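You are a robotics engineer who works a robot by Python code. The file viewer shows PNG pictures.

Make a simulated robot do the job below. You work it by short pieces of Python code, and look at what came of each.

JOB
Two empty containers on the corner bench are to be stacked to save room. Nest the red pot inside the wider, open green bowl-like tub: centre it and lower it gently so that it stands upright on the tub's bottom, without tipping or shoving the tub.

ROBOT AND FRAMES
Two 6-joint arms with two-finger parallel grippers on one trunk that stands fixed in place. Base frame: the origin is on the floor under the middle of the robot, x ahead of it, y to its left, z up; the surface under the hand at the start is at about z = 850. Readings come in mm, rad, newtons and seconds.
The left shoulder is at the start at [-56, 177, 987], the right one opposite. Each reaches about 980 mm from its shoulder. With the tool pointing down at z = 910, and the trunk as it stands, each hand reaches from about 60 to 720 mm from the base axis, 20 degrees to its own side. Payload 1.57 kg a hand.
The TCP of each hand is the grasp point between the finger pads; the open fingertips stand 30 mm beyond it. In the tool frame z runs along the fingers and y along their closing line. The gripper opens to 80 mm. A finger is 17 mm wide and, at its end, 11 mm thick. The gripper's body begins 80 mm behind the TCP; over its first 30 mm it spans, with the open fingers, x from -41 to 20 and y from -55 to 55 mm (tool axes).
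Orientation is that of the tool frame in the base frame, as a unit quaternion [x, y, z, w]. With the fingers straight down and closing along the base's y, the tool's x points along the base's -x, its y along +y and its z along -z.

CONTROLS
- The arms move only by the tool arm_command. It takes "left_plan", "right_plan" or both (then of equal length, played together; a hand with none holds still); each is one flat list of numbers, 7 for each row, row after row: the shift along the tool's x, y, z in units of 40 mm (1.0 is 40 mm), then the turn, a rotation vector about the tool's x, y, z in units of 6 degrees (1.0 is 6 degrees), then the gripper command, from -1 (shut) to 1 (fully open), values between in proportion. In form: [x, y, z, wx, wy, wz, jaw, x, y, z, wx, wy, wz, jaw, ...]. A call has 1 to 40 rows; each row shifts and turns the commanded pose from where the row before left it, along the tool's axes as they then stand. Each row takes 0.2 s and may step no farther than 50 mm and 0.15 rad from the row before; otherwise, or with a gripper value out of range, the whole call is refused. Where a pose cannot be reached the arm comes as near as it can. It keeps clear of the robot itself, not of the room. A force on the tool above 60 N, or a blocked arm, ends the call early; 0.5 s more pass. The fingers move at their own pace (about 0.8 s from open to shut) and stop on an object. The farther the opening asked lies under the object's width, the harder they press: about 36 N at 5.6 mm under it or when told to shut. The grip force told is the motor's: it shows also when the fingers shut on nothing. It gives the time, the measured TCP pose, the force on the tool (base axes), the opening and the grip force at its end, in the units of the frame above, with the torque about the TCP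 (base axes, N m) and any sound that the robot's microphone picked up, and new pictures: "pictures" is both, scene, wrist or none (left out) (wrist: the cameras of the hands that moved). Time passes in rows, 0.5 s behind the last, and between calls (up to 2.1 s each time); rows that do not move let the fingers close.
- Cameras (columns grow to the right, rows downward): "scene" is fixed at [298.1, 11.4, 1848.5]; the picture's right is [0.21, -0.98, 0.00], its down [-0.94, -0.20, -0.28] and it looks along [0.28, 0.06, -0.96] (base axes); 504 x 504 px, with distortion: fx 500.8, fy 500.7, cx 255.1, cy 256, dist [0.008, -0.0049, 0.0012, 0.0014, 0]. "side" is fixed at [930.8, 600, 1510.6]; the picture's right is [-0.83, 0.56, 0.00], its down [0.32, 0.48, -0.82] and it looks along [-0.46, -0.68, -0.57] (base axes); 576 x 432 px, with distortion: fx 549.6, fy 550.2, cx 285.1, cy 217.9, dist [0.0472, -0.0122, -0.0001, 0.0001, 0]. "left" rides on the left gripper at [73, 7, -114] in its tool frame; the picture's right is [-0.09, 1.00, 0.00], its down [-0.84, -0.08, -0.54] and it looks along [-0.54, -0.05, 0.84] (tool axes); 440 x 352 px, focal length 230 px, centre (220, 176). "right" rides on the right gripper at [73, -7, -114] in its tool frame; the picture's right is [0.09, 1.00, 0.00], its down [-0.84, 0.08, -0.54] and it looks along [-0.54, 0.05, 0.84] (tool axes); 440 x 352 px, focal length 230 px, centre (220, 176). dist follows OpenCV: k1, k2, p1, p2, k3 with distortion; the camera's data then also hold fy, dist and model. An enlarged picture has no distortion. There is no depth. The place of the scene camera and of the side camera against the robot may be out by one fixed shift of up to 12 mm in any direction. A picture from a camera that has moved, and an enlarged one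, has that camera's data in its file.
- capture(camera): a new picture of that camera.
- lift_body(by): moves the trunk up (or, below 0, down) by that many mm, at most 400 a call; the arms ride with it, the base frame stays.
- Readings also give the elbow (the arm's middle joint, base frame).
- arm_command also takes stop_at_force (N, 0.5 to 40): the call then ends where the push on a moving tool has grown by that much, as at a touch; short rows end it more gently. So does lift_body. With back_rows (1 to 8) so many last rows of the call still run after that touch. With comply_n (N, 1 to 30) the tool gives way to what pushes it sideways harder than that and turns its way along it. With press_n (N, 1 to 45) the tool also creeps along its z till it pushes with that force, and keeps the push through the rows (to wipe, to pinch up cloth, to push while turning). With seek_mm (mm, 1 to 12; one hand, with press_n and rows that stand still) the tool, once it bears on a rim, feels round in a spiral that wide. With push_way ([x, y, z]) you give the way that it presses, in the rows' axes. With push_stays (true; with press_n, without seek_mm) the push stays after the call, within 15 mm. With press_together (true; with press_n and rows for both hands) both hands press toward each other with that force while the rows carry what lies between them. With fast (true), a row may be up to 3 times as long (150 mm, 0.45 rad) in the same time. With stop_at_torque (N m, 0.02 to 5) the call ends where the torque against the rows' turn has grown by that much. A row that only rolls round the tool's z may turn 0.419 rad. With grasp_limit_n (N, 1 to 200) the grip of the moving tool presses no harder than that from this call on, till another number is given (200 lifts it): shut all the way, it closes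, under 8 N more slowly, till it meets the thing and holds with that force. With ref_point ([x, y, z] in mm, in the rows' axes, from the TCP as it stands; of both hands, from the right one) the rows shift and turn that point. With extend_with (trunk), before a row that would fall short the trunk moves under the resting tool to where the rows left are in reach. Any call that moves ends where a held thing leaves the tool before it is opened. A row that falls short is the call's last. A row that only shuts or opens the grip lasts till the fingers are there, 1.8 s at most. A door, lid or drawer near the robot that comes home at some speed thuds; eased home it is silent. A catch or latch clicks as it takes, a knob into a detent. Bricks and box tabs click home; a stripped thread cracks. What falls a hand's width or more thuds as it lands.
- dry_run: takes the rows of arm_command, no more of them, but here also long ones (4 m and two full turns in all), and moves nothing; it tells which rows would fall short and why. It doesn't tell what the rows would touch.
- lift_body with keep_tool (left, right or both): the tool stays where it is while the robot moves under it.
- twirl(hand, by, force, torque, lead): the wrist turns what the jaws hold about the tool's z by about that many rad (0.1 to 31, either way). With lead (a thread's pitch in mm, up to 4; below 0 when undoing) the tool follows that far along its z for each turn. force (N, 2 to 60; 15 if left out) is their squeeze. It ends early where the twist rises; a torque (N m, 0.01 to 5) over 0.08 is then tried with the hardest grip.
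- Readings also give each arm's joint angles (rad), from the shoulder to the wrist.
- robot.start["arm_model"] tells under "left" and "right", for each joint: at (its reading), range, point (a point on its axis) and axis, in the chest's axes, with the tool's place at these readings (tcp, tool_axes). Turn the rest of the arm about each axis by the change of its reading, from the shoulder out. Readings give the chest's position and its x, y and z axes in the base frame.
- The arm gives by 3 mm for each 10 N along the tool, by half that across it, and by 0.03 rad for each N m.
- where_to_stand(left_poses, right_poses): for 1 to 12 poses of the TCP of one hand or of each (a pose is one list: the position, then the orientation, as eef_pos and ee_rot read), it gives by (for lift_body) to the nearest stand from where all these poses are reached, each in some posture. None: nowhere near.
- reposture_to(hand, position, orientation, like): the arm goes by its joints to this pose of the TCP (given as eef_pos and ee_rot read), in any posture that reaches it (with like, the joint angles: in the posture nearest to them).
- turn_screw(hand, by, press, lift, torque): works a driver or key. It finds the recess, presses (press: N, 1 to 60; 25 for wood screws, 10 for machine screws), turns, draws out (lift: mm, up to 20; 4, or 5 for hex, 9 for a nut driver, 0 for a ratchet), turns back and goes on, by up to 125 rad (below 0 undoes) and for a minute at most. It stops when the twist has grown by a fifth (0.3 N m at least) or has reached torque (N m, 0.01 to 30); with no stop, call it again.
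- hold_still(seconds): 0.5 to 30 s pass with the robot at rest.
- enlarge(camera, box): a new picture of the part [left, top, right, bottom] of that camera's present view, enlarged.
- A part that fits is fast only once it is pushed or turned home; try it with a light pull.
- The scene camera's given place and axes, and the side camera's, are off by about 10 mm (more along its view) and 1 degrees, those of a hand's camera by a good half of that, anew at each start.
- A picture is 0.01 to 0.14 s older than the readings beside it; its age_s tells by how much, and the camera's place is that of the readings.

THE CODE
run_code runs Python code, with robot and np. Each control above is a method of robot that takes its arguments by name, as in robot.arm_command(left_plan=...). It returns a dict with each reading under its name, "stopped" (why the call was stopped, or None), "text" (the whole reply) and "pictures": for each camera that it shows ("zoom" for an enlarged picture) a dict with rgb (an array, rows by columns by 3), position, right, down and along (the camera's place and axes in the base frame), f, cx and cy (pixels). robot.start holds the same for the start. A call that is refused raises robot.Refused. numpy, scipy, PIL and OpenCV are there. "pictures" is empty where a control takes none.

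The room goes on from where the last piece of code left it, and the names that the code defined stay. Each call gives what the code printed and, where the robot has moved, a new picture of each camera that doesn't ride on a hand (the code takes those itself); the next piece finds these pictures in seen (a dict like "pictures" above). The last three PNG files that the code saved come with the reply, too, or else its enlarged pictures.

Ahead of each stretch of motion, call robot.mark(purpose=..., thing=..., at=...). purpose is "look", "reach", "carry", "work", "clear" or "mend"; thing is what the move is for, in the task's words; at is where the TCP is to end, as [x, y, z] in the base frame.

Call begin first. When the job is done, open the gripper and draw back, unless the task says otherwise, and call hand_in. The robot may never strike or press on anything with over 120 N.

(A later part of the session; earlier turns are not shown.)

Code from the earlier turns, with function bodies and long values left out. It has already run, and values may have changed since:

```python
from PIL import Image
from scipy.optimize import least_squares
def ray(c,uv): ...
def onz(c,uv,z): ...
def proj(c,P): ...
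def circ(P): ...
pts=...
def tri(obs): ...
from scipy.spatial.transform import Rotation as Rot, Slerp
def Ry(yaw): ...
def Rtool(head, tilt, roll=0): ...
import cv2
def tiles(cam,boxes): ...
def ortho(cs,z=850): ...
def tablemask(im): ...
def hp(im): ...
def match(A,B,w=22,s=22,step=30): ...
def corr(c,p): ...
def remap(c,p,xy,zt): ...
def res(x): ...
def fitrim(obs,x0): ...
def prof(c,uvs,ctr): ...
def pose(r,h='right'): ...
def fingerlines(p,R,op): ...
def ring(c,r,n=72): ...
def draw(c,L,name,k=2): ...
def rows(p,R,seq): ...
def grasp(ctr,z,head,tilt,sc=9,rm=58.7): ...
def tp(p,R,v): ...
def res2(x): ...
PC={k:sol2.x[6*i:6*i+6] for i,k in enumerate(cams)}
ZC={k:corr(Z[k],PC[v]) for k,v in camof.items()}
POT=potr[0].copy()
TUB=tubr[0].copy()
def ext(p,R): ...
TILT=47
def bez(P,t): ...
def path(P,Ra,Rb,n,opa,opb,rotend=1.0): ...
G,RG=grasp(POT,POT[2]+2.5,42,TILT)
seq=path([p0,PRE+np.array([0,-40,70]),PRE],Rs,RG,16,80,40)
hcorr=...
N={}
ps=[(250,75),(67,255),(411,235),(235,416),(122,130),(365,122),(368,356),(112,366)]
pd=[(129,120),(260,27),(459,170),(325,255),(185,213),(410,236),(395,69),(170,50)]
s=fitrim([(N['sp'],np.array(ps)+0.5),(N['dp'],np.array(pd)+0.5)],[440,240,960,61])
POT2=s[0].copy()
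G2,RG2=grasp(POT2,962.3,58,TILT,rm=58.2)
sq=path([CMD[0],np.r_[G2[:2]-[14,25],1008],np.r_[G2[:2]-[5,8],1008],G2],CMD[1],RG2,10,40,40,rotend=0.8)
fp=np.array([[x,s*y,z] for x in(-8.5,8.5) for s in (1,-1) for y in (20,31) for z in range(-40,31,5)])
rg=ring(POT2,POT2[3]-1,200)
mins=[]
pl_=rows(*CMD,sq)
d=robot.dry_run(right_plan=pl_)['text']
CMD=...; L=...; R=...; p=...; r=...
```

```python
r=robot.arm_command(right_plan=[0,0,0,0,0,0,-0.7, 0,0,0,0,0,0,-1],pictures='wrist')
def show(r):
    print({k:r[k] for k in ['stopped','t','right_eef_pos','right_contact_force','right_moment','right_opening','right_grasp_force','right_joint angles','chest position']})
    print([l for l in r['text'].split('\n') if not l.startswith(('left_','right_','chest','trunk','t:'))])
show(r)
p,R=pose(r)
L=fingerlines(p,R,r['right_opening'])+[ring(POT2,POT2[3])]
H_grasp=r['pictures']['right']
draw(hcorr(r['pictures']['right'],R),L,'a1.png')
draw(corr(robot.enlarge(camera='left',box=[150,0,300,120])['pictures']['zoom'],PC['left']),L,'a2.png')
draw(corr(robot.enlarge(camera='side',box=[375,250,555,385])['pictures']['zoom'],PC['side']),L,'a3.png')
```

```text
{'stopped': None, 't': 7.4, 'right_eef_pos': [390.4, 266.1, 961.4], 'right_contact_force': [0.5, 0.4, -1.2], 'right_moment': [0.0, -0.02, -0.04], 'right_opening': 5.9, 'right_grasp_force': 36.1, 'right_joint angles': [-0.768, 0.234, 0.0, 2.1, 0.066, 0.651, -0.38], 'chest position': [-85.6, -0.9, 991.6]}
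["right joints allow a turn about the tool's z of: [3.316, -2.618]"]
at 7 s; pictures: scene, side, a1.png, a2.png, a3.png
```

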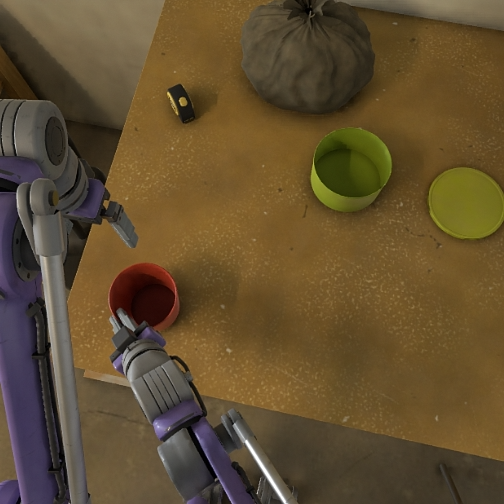

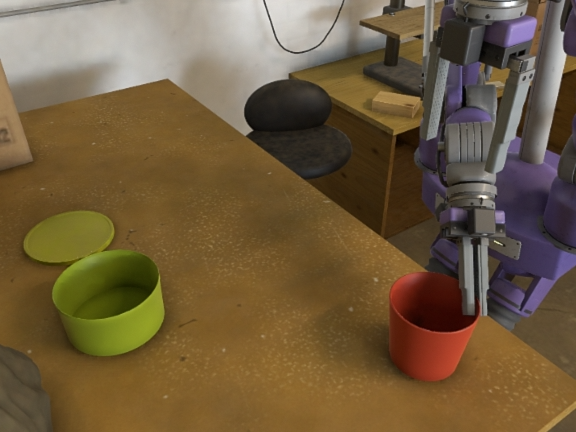

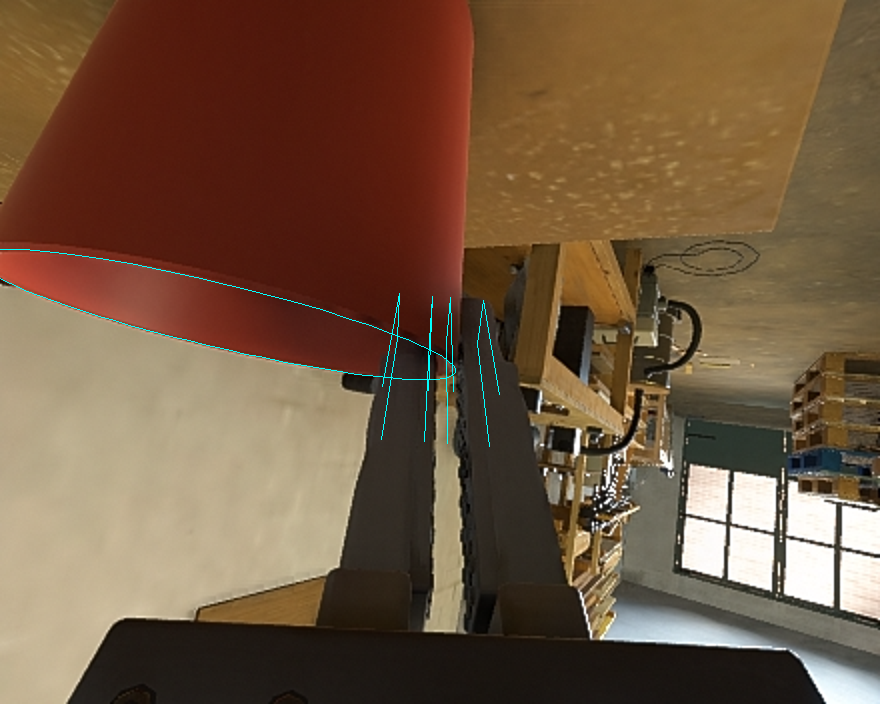

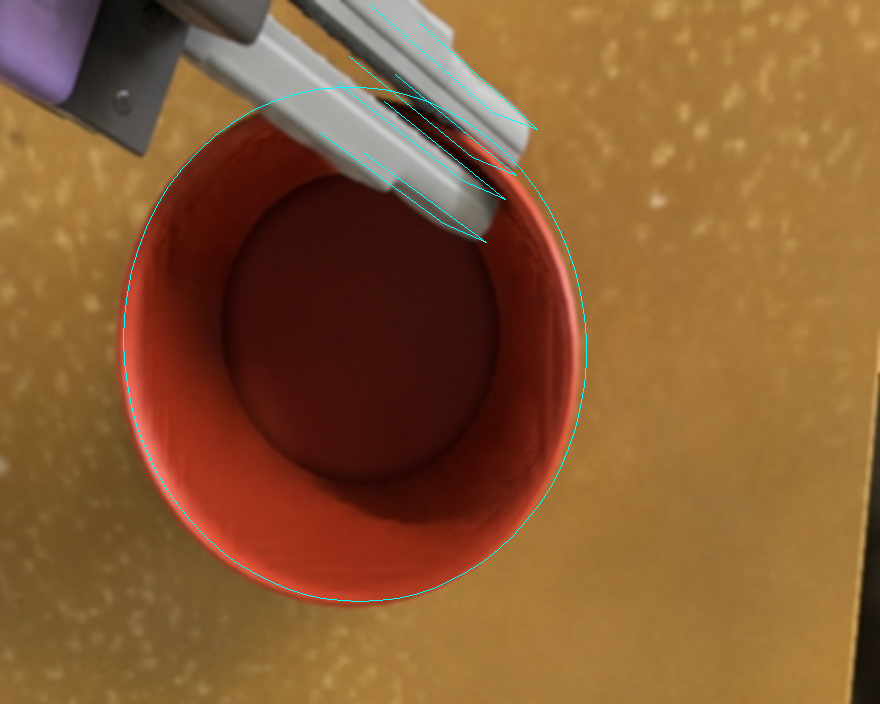

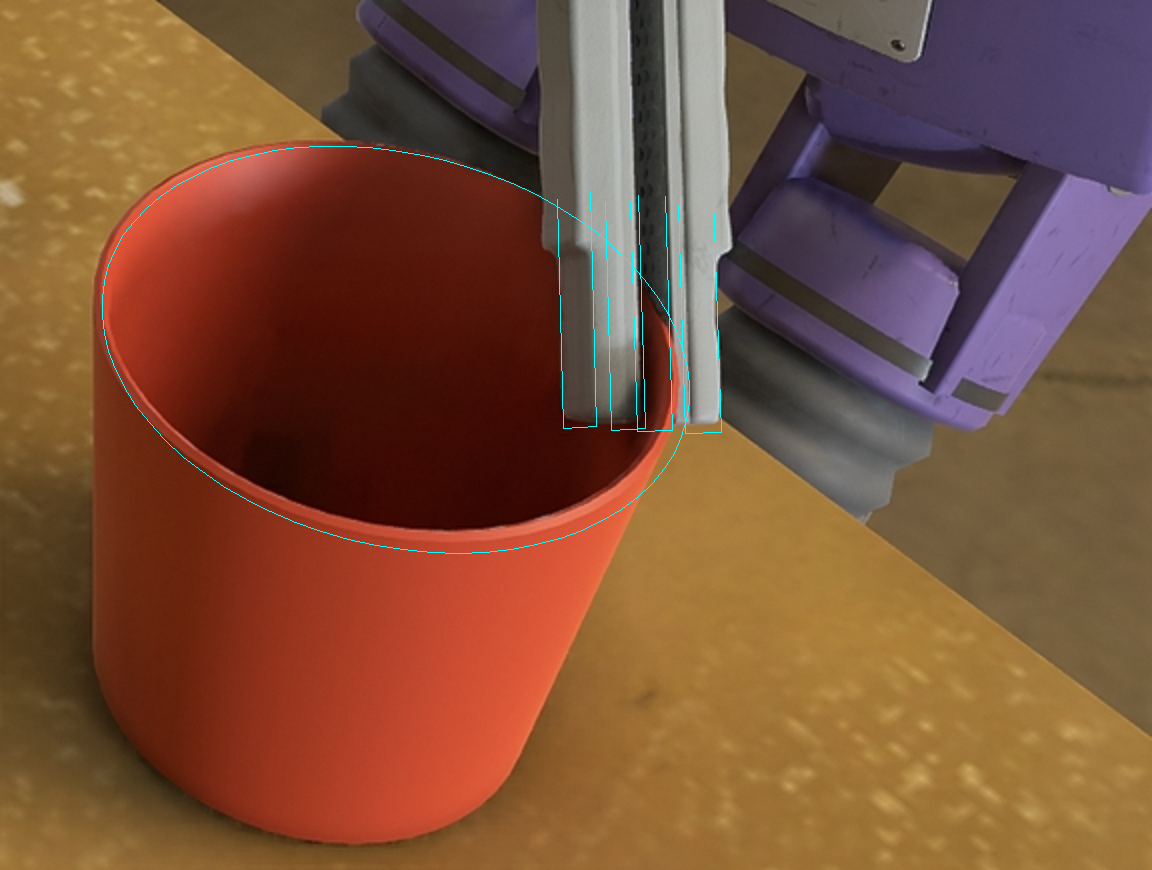

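```python
dirv=(TUB[:2]-POT2[:2]);dirv/=np.linalg.norm(dirv)
W,RW=grasp(TUB[:2]-165*dirv,1064,34,TILT,rm=58.5)
END,REND=grasp(TUB,964,25,TILT,rm=58.5)
sq=path([G2,G2+[0,0,90],np.r_[G2[:2]+dirv*40,1064],W],RG2,RW,18,0,0)
pl_=rows(*CMD,sq);d=robot.dry_run(right_plan=pl_)['text'];print(d)
if d.startswith('every row'):
    robot.mark(purpose='carry',thing='red pot',at=[float(v) for v in END])
    r=robot.arm_command(right_plan=pl_,pictures='wrist');show(r)
    CMD=(W,RW);p,R=pose(r);print(W,(RW.inv()*R).as_rotvec(degrees=True))
    Image.fromarray(r['pictures']['right']['rgb']).resize((880,704),Image.BICUBIC).save('a1.png')
    def zoom(cam,P,w):
        c=corr(robot.start['pictures'][cam],PC[cam]);u,v=proj(c,np.array(P,float))[0];h=w if cam=='scene' else w*0.75
        return corr(robot.enlarge(camera=cam,box=[int(u-w/2),int(v-h/2),int(u-w/2)+int(w),int(v-h/2)+int(h)])['pictures']['zoom'],PC[cam])
    c0=np.r_[TUB[:2]-165*dirv,1020]
    N['sp']=zoom('scene',c0,126);N['dp']=zoom('side',c0,220)
    Image.fromarray(N['sp']['rgb']).save('b1.png');Image.fromarray(N['dp']['rgb']).save('b2.png')
```

```text
every row is in reach
{'stopped': None, 't': 11.5, 'right_eef_pos': [640.6, 66.7, 1065.4], 'right_contact_force': [-0.3, -0.5, -1.1], 'right_moment': [0.05, 0.05, -0.02], 'right_opening': 5.8, 'right_grasp_force': 35.8, 'right_joint angles': [-0.312, 0.374, 0.0, 1.613, 0.175, 0.627, -0.447], 'chest position': [-85.6, -0.8, 991.6]}
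["right joints allow a turn about the tool's z of: [3.491, -2.443]"]
[ 640.068   66.93  1064.   ] [-0.091  0.15   0.139]
at 11 s; pictures: scene, side, a1.png, b1.png, b2.png
```

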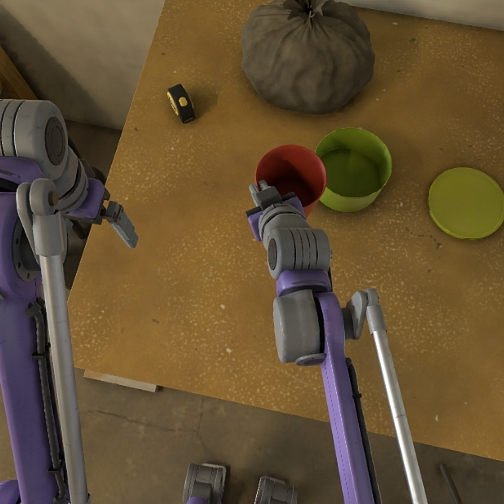

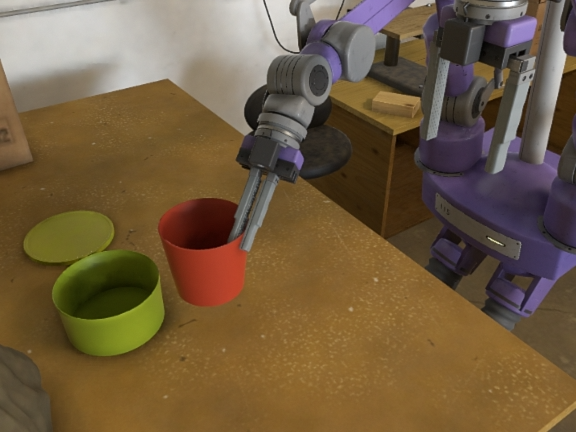

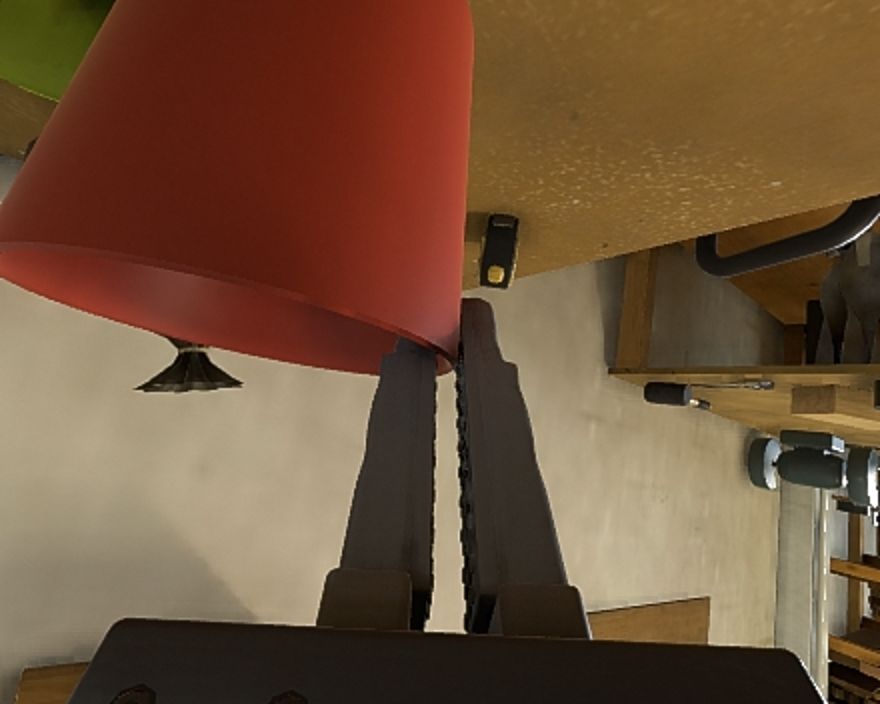

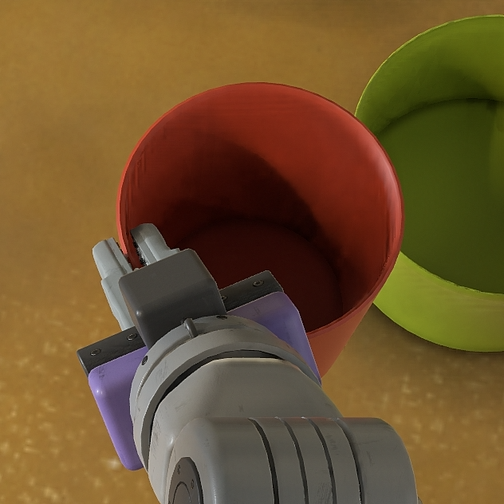

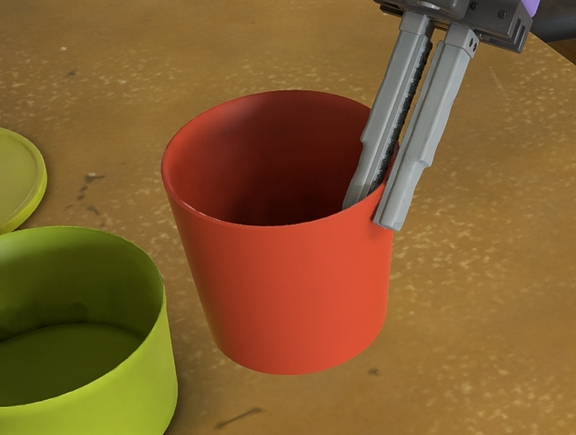

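```python
from scipy.spatial import ConvexHull
def outline(c,col='red'):
    hsv=cv2.cvtColor(cv2.GaussianBlur(c['rgb'],(0,0),0.7),cv2.COLOR_RGB2HSV)
    m=(((hsv[...,0]<10)|(hsv[...,0]>170))&(hsv[...,1]>110)) if col=='red' else ((hsv[...,0]>27)&(hsv[...,0]<50)&(hsv[...,1]>110))
    m=cv2.morphologyEx(m.astype(np.uint8),cv2.MORPH_OPEN,np.ones((3,3)))
    cs=cv2.findContours(m,cv2.RETR_EXTERNAL,cv2.CHAIN_APPROX_NONE)[0];k=max(cs,key=cv2.contourArea)[:,0]+0.5
    e=ConvexHull(k).equations;d=(k@e[:,:2].T+e[:,2]).max(1)
    return k[d>-1.2][::3]
def potmodel(x,sh):
    rt,rb,hb,rr=sh
    P=np.vstack([ring([0,0,0],rt,90),ring([0,0,-hb],rb,90),ring([0,0,-109],rr,90)])
    return Rot.from_rotvec([x[3],x[4],0],degrees=True).apply(P)+x[:3]
def silres(P,obs):
    out=[]
    for c,k in obs:
        e=ConvexHull(proj(c,P)).equations;out.append((k@e[:,:2].T+e[:,2]).max(1)*np.linalg.norm(P[0]-c['position'])/c['f'])
    return np.concatenate(out)
obs0=[(ZC[k],outline(ZC[k])) for k in ['sp','dp','lp']]
s0=least_squares(lambda y:silres(potmodel(np.r_[y[:3],0,0],y[3:]),obs0),np.r_[POT[:3],61.5,50.5,100,45],loss='cauchy',f_scale=0.5);print(s0.x,np.median(abs(s0.fun)))
SH=s0.x[3:]
def fitpot(cs,x0):
    obs=[(c,outline(c)) for c in cs]
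    s=least_squares(lambda x:silres(potmodel(x,SH),obs),x0,loss='soft_l1')
    s=least_squares(lambda x:silres(potmodel(x,SH),obs),s.x,loss='cauchy',f_scale=0.5);return s.x,np.median(abs(s.fun))
print('check standing',fitpot([ZC['sp'],ZC['dp']],np.r_[POT[:3],0.1,0.1]))
X,e=fitpot([N['sp'],N['dp']],np.r_[c0[:2],1062,0.1,0.1]);print('held',X,e,'nominal',c0)
draw(N['sp'],[potmodel(X,SH)[:90],ring(TUB,TUB[3])],'b1.png');draw(N['dp'],[potmodel(X,SH)[:90],potmodel(X,SH)[90:180],ring(TUB,TUB[3])]+fingerlines(p,R,5.8),'b2.png')
```

```text
[439.537 165.755 960.504  61.438  50.102 101.265  49.344] 0.15078541305623444
check standing (array([439.515, 165.67 , 960.581,   0.212,  -0.025]), np.float64(0.13826279973626646))
held [ 679.188   23.465 1062.386    0.133   -0.947] 0.14602139188381297 nominal [ 680.243   23.464 1020.   ]
at 11 s; pictures: b1.png, b2.png
```

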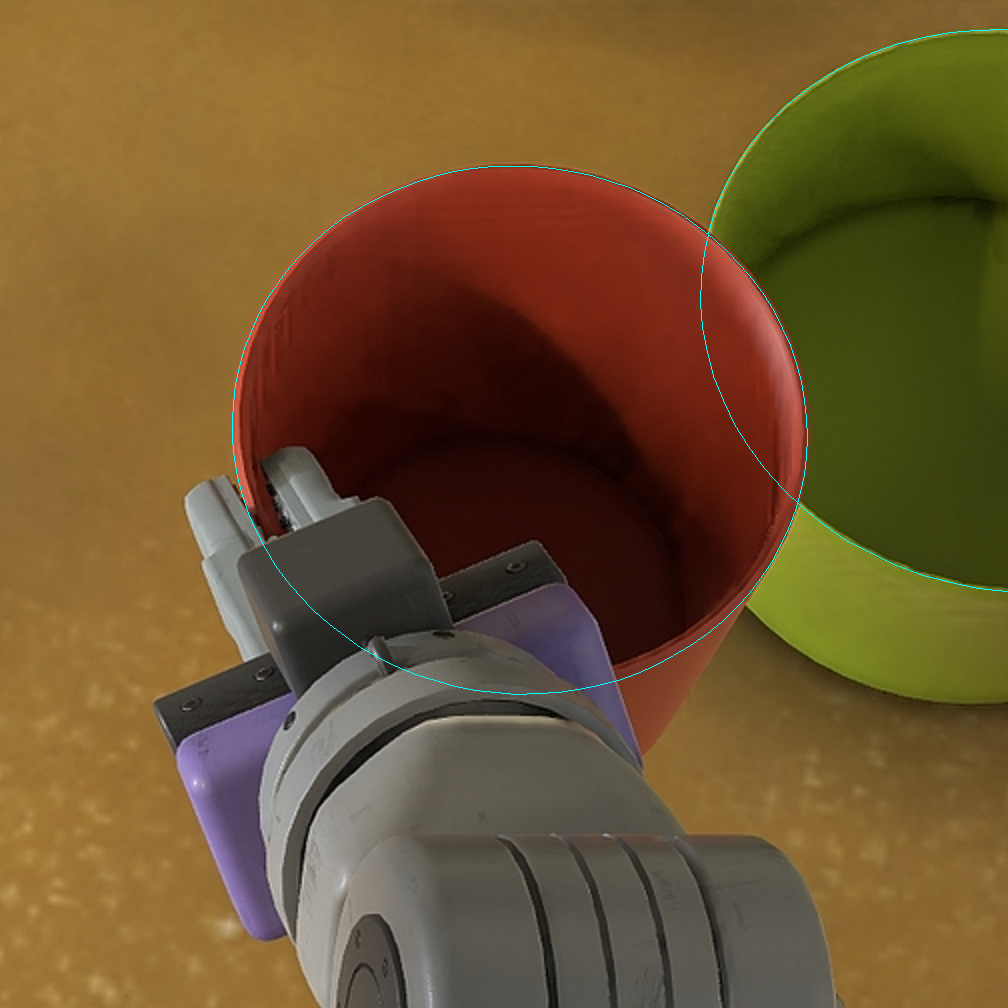

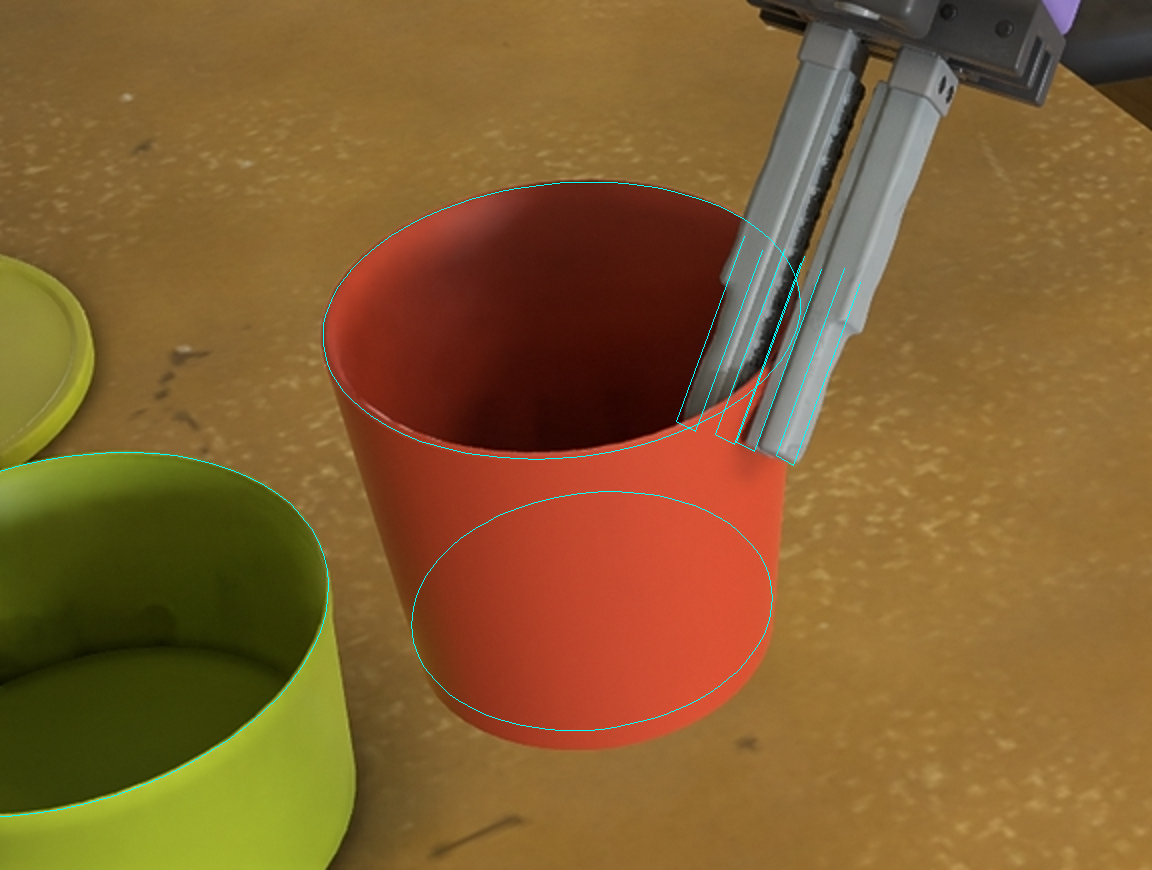

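```python
off=R.inv().apply(X[:3]-p);Rrel=R.inv()*Rot.from_rotvec([X[3]-0.2,X[4],0],degrees=True)
RE=Rot.from_euler('z',-9,degrees=True)*Rrel.inv()
def tcp_for(c): return np.array(c,float)-RE.apply(off)
A=tcp_for([TUB[0],TUB[1],1053])
sq=path([W,np.r_[A[:2]-dirv*15,W[2]+2],A],RW,RE,11,0,0)
pl_=rows(*CMD,sq);d=robot.dry_run(right_plan=pl_)['text'];print(d,A,ext(A,RE))
if d.startswith('every row'):
    r=robot.arm_command(right_plan=pl_);show(r)
    CMD=(A,RE);p,R=pose(r);print((RE.inv()*R).as_rotvec(degrees=True))
    c0=np.r_[TUB[:2],970]
    N['sp']=zoom('scene',c0,150);N['dp']=zoom('side',c0+[-12,8,0],240)
    X,e=fitpot([N['sp'],N['dp']],np.r_[TUB[:2],1053,0.1,0.1]);print('held',X,e,TUB)
    draw(N['sp'],[potmodel(X,SH)[:90],ring(TUB,TUB[3])],'b1.png');draw(N['dp'],[potmodel(X,SH)[:90],ring(TUB,TUB[3])],'b2.png')
```

```text
every row is in reach [ 769.554  -40.41  1056.702] 627.8158729642569
{'stopped': None, 't': 14.1, 'right_eef_pos': [768.7, -40.9, 1056.3], 'right_contact_force': [-0.7, 0.5, -1.1], 'right_moment': [0.06, 0.01, 0.01], 'right_opening': 5.8, 'right_grasp_force': 36.1, 'right_joint angles': [-0.127, 0.742, 0.0, 1.367, 0.246, 0.646, -0.494], 'chest position': [-85.6, -0.9, 991.6]}
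["right joints allow a turn about the tool's z of: [3.491, -2.443]"]
[-0.099  0.035  0.286]
Traceback (most recent call last):
  File "code17", line 12, in <module>
    N['sp']=zoom('scene',c0,150);N['dp']=zoom('side',c0+[-12,8,0],240)
                                         ~~~~^^^^^^^^^^^^^^^^^^^^^^^^^
  File "code15", line 14, in zoom
    return corr(robot.enlarge(camera=cam,box=[int(u-w/2),int(v-h/2),int(u-w/2)+int(w),int(v-h/2)+int(h)])['pictures']['zoom'],PC[cam])
                ~~~~~~~~~~~~~^^^^^^^^^^^^^^^^^^^^^^^^^^^^^^^^^^^^^^^^^^^^^^^^^^^^^^^^^^^^^^^^^^^^^^^^^^^^
Refused: -7 is not a number from 0 to 576
at 14 s; pictures: scene, side, 189_zoom.png
```

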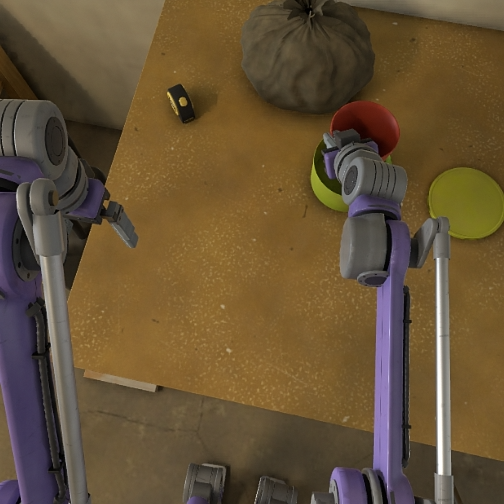

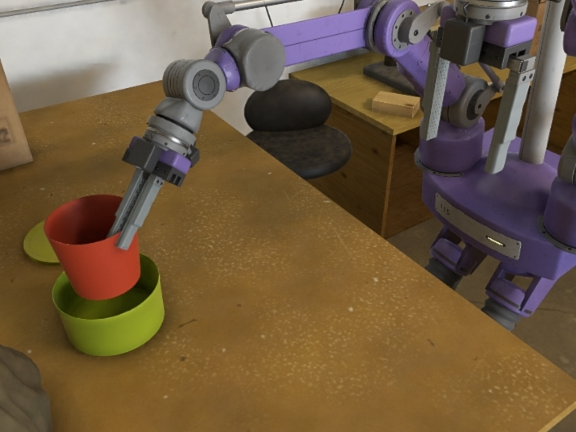

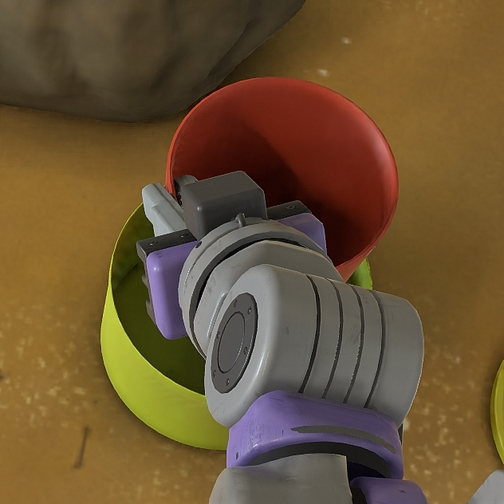

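```python
def zb(cam,box): return corr(robot.enlarge(camera=cam,box=box)['pictures']['zoom'],PC[cam])
N['dp']=zb('side',[0,185,240,365])
X,e=fitpot([N['sp'],N['dp']],np.r_[TUB[:2],1053,0.1,0.1]);print('held',X,e,TUB)
draw(N['dp'],[potmodel(X,SH)[:90],ring(TUB,TUB[3])],'b2.png')
# clearances at the end of the lowering
E=A+[0,0,963-X[2]]
for op in (5.8,18):
    f=np.vstack(fingerlines(E,RE,op)[:2]);print(op,np.c_[np.hypot(*(f[:,:2]-TUB[:2]).T),f[:,2]].round(1).tolist())
cam=E+RE.apply([73,-7,-114]);print('cam',np.hypot(*(cam[:2]-TUB[:2])),cam[2])
```

```text
held [ 799.738  -88.524 1053.444    0.832    0.119] 0.28815413283759905 [800.85  -89.137 932.782  78.367]
5.8 [[67.2, 973.7], [58.2, 939.2], [62.1, 951.4], [64.3, 985.9], [77.2, 972.6], [69.1, 938.1], [72.6, 950.3], [74.9, 984.8]]
18 [[72.7, 973.1], [64.2, 938.6], [67.9, 950.8], [70.2, 985.3], [82.9, 972.0], [75.1, 937.5], [78.4, 949.7], [80.9, 984.2]]
cam 150.14359969895847 993.2560670178664
at 14 s; pictures: b2.png
```

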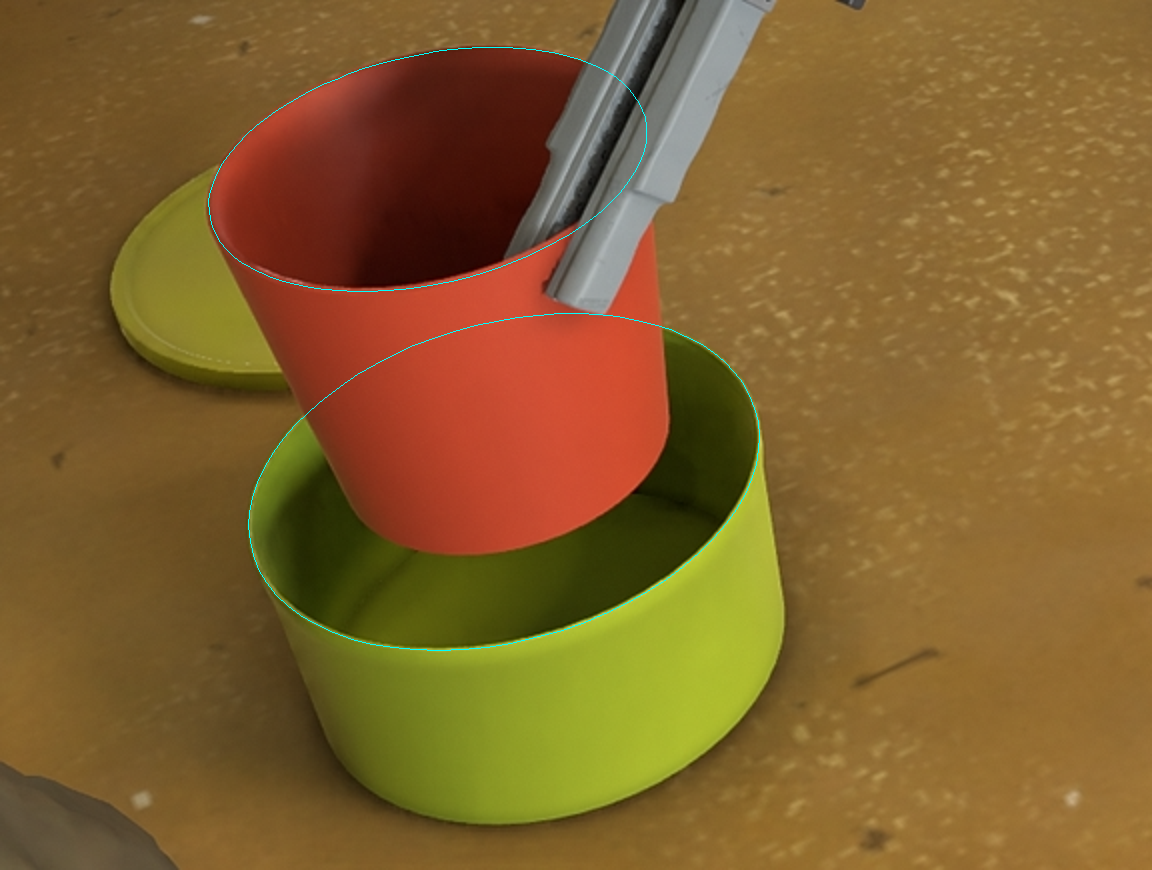

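```python
steps=[5]*16+[3,2,1.5]+[1]*9
cum=np.cumsum(steps)
sq=[(A+np.array([0.6,-0.8,0])*min(1,c/60)+[0,0,-c],RE,0) for c in cum]
robot.mark(purpose='carry',thing='red pot',at=[float(v) for v in E])
r=robot.arm_command(right_plan=rows(*CMD,sq),stop_at_force=2.5,pictures='wrist');show(r)
p,R=pose(r)
N['sp']=zb('scene',[296,112,406,222]);N['dp']=zb('side',[10,215,210,365])
X,e=fitpot([N['sp'],N['dp']],np.r_[TUB[:2],963,0.1,0.1]);print('held',X,e,TUB,'by hand',p+R.apply(off))
draw(N['sp'],[ring(TUB,TUB[3])],'b1.png');draw(N['dp'],[potmodel(X,SH)[:90],ring(TUB,TUB[3])],'b2.png')
Image.fromarray(r['pictures']['right']['rgb']).resize((880,704),Image.BICUBIC).save('a1.png')
```

```text
{'stopped': "stopped in row 24 (right hand): the force on the tool changed by as much as was asked; the commanded pose now lies on the row's line, as far along as the tool got", 't': 19.4, 'right_eef_pos': [770.6, -42.0, 966.3], 'right_contact_force': [-0.4, 0.0, 1.6], 'right_moment': [-0.01, -0.02, 0.06], 'right_opening': 5.8, 'right_grasp_force': 36.5, 'right_joint angles': [-0.124, 0.771, 0.0, 1.625, 0.248, 0.642, -0.503], 'chest position': [-85.7, -0.9, 991.6]}
["right joints allow a turn about the tool's z of: [3.491, -2.443]", "stopped in row 24 (right hand): the force on the tool changed by as much as was asked; the commanded pose now lies on the row's line, as far along as the tool got"]
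held [801.76  -90.532 964.332   0.33   -0.12 ] 0.2838914775493752 [800.85  -89.137 932.782  78.367] by hand [801.904 -90.726 962.658]
at 19 s; pictures: scene, side, b1.png, b2.png, a1.png
```

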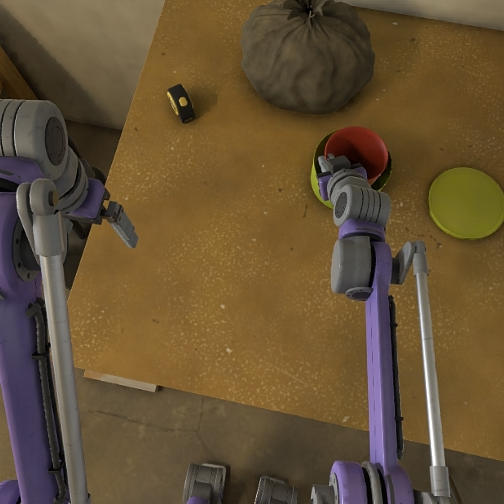

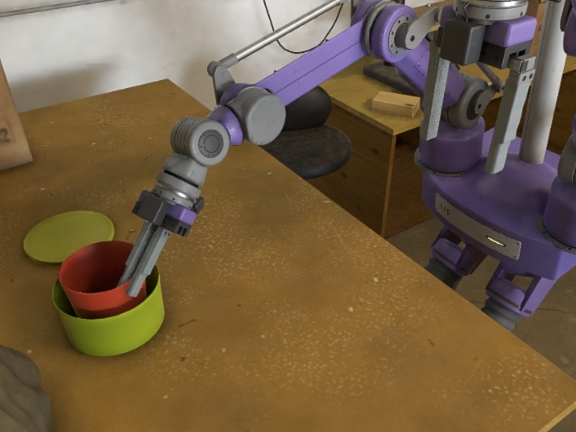

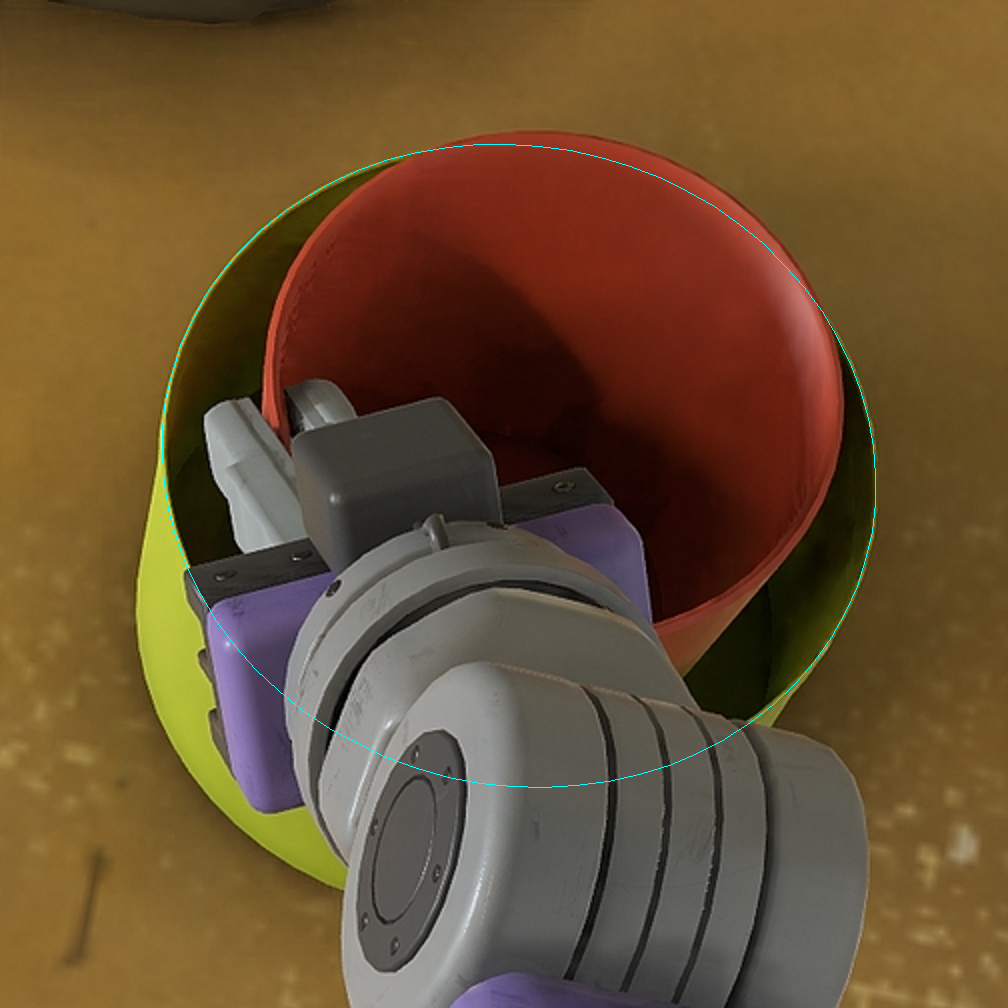

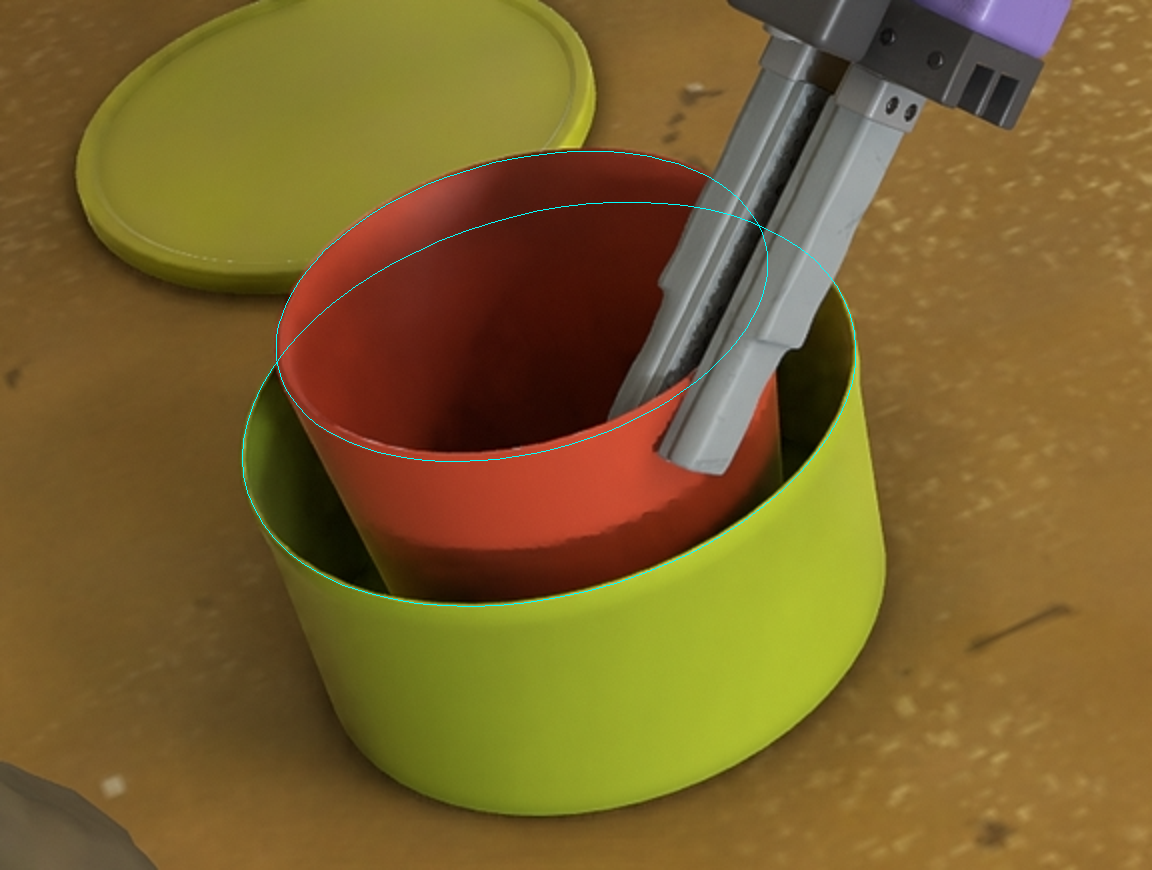

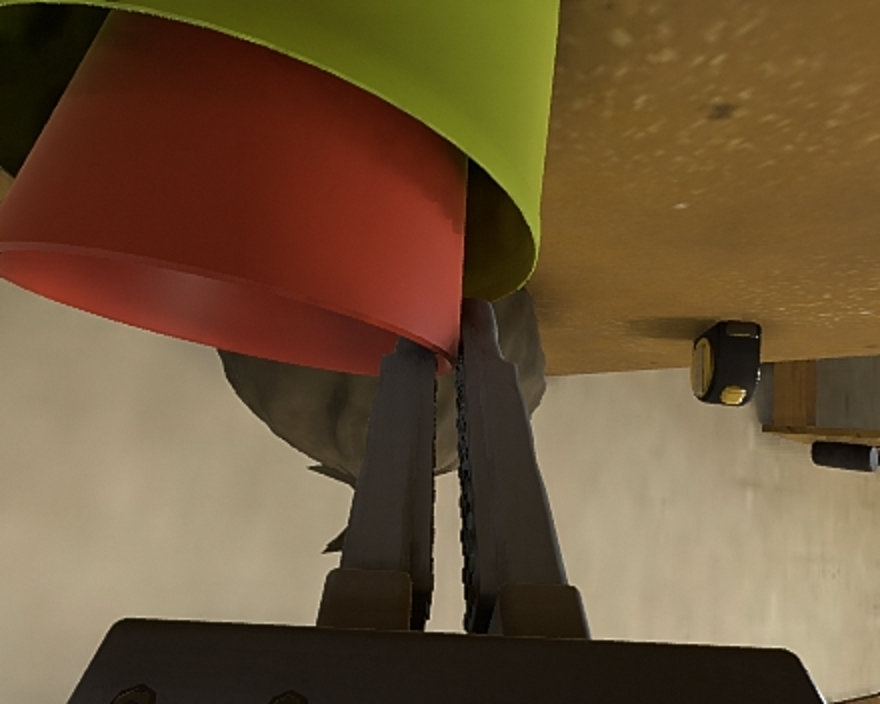

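```python
OUT=p+np.array([-170,-90,150])
robot.mark(purpose='clear',thing='red pot',at=[float(v) for v in OUT])
sq=path([p,p+np.array([-12,-8,80]),OUT],R,R,13,18,18)
sq=[(p,R,18),(p,R,18)]+[(q,Q,float(np.interp(q[2]-p[2],[40,120],[18,80]))) for q,Q,o in sq]
pl_=rows(p,R,sq);d=robot.dry_run(right_plan=pl_)['text'];print(d)
if d.startswith('every row'):
    r=robot.arm_command(right_plan=pl_,pictures='wrist');show(r)
    N['sp']=zb('scene',[296,112,406,222]);N['dp']=zb('side',[10,215,210,365])
    X,e=fitpot([N['sp'],N['dp']],np.r_[TUB[:2],963,0.1,0.1]);print('pot',X,e,TUB)
    draw(N['sp'],[ring(TUB,TUB[3])],'b1.png');draw(N['dp'],[potmodel(X,SH)[:90],ring(TUB,TUB[3])],'b2.png')
```

```text
every row is in reach
{'stopped': None, 't': 22.9, 'right_eef_pos': [600.8, -132.6, 1117.1], 'right_contact_force': [-0.2, -0.4, 0.4], 'right_moment': [0.03, -0.02, 0.0], 'right_opening': 79.8, 'right_grasp_force': 0.1, 'right_joint angles': [0.021, 0.129, 0.0, 1.532, 0.421, 0.689, -0.721], 'chest position': [-85.7, -0.9, 991.6]}
["right joints allow a turn about the tool's z of: [3.665, -2.269]"]
pot [794.841 -89.08  963.499  -3.746 -16.635] 1.483267621945228 [800.85  -89.137 932.782  78.367]
at 23 s; pictures: scene, side, b1.png, b2.png
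```

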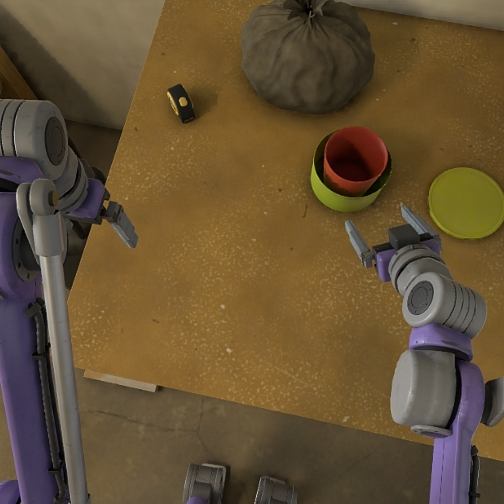

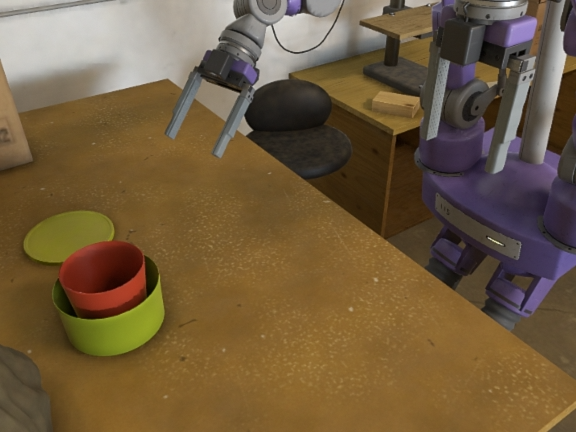

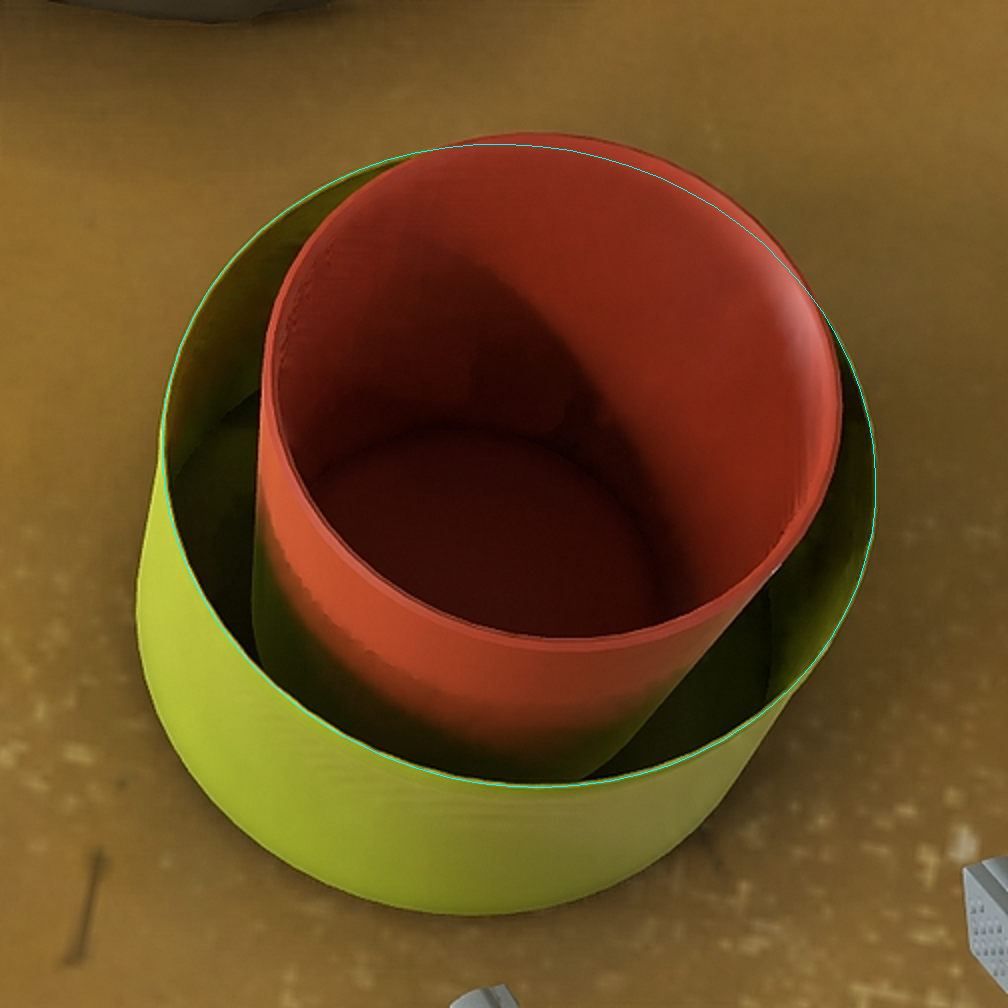

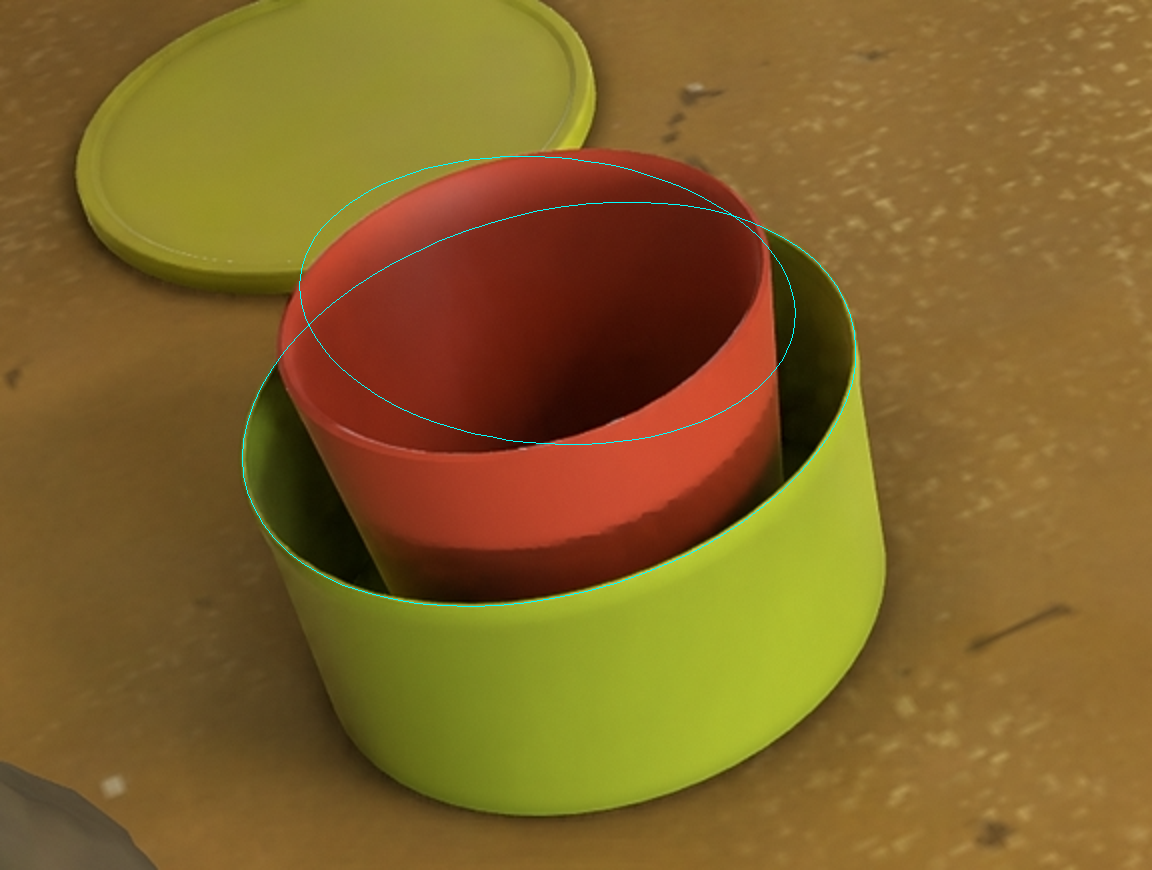

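```python
ps=np.array([(535,131),(263,375),(842,408),(570,651),(340,205),(760,220),(765,578),(345,572)])/2
pd=np.array([(277,345),(590,148),(769,265),(455,461),(340,438),(680,394),(400,193),(720,180)])/2
def f(x):
    n=Rot.from_rotvec([x[3],x[4],0],degrees=True).apply([0,0,1]);o=[]
    for c,uv in [(N['sp'],ps),(N['dp'],pd)]:
        d=ray(c,uv);P=c['position']+d*(((x[:3]-c['position'])@n)/(d@n))[:,None];o.append(np.linalg.norm(P-x[:3],axis=1)-61.6)
    return np.concatenate(o)
s=least_squares(f,np.r_[TUB[:2],963,0.1,0.1]);print(s.x,np.std(s.fun),'off centre',np.linalg.norm(s.x[:2]-TUB[:2]))
draw(N['sp'],[potmodel(s.x,SH)[:90],ring(TUB,TUB[3])],'b1.png',1);draw(N['dp'],[potmodel(s.x,SH)[:90],ring(TUB,TUB[3])],'b2.png',1)
```

```text
[801.175 -90.117 965.007  -0.389  -0.433] 0.4622474159320518 off centre 1.032650242562019
at 23 s; pictures: b1.png, b2.png
```

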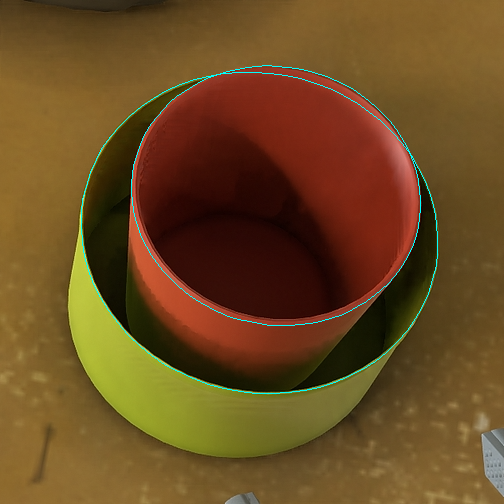

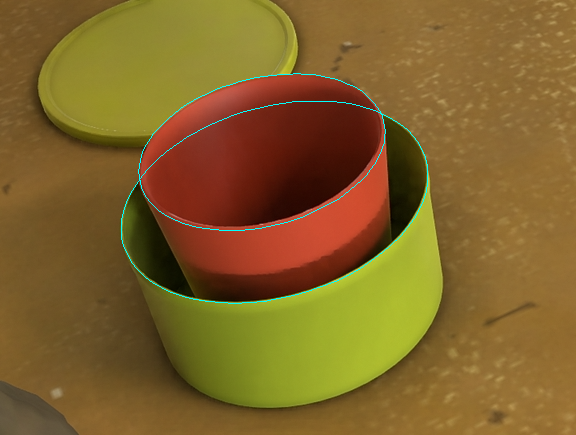

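Request:
hand_in()

```text
Handed in.
```

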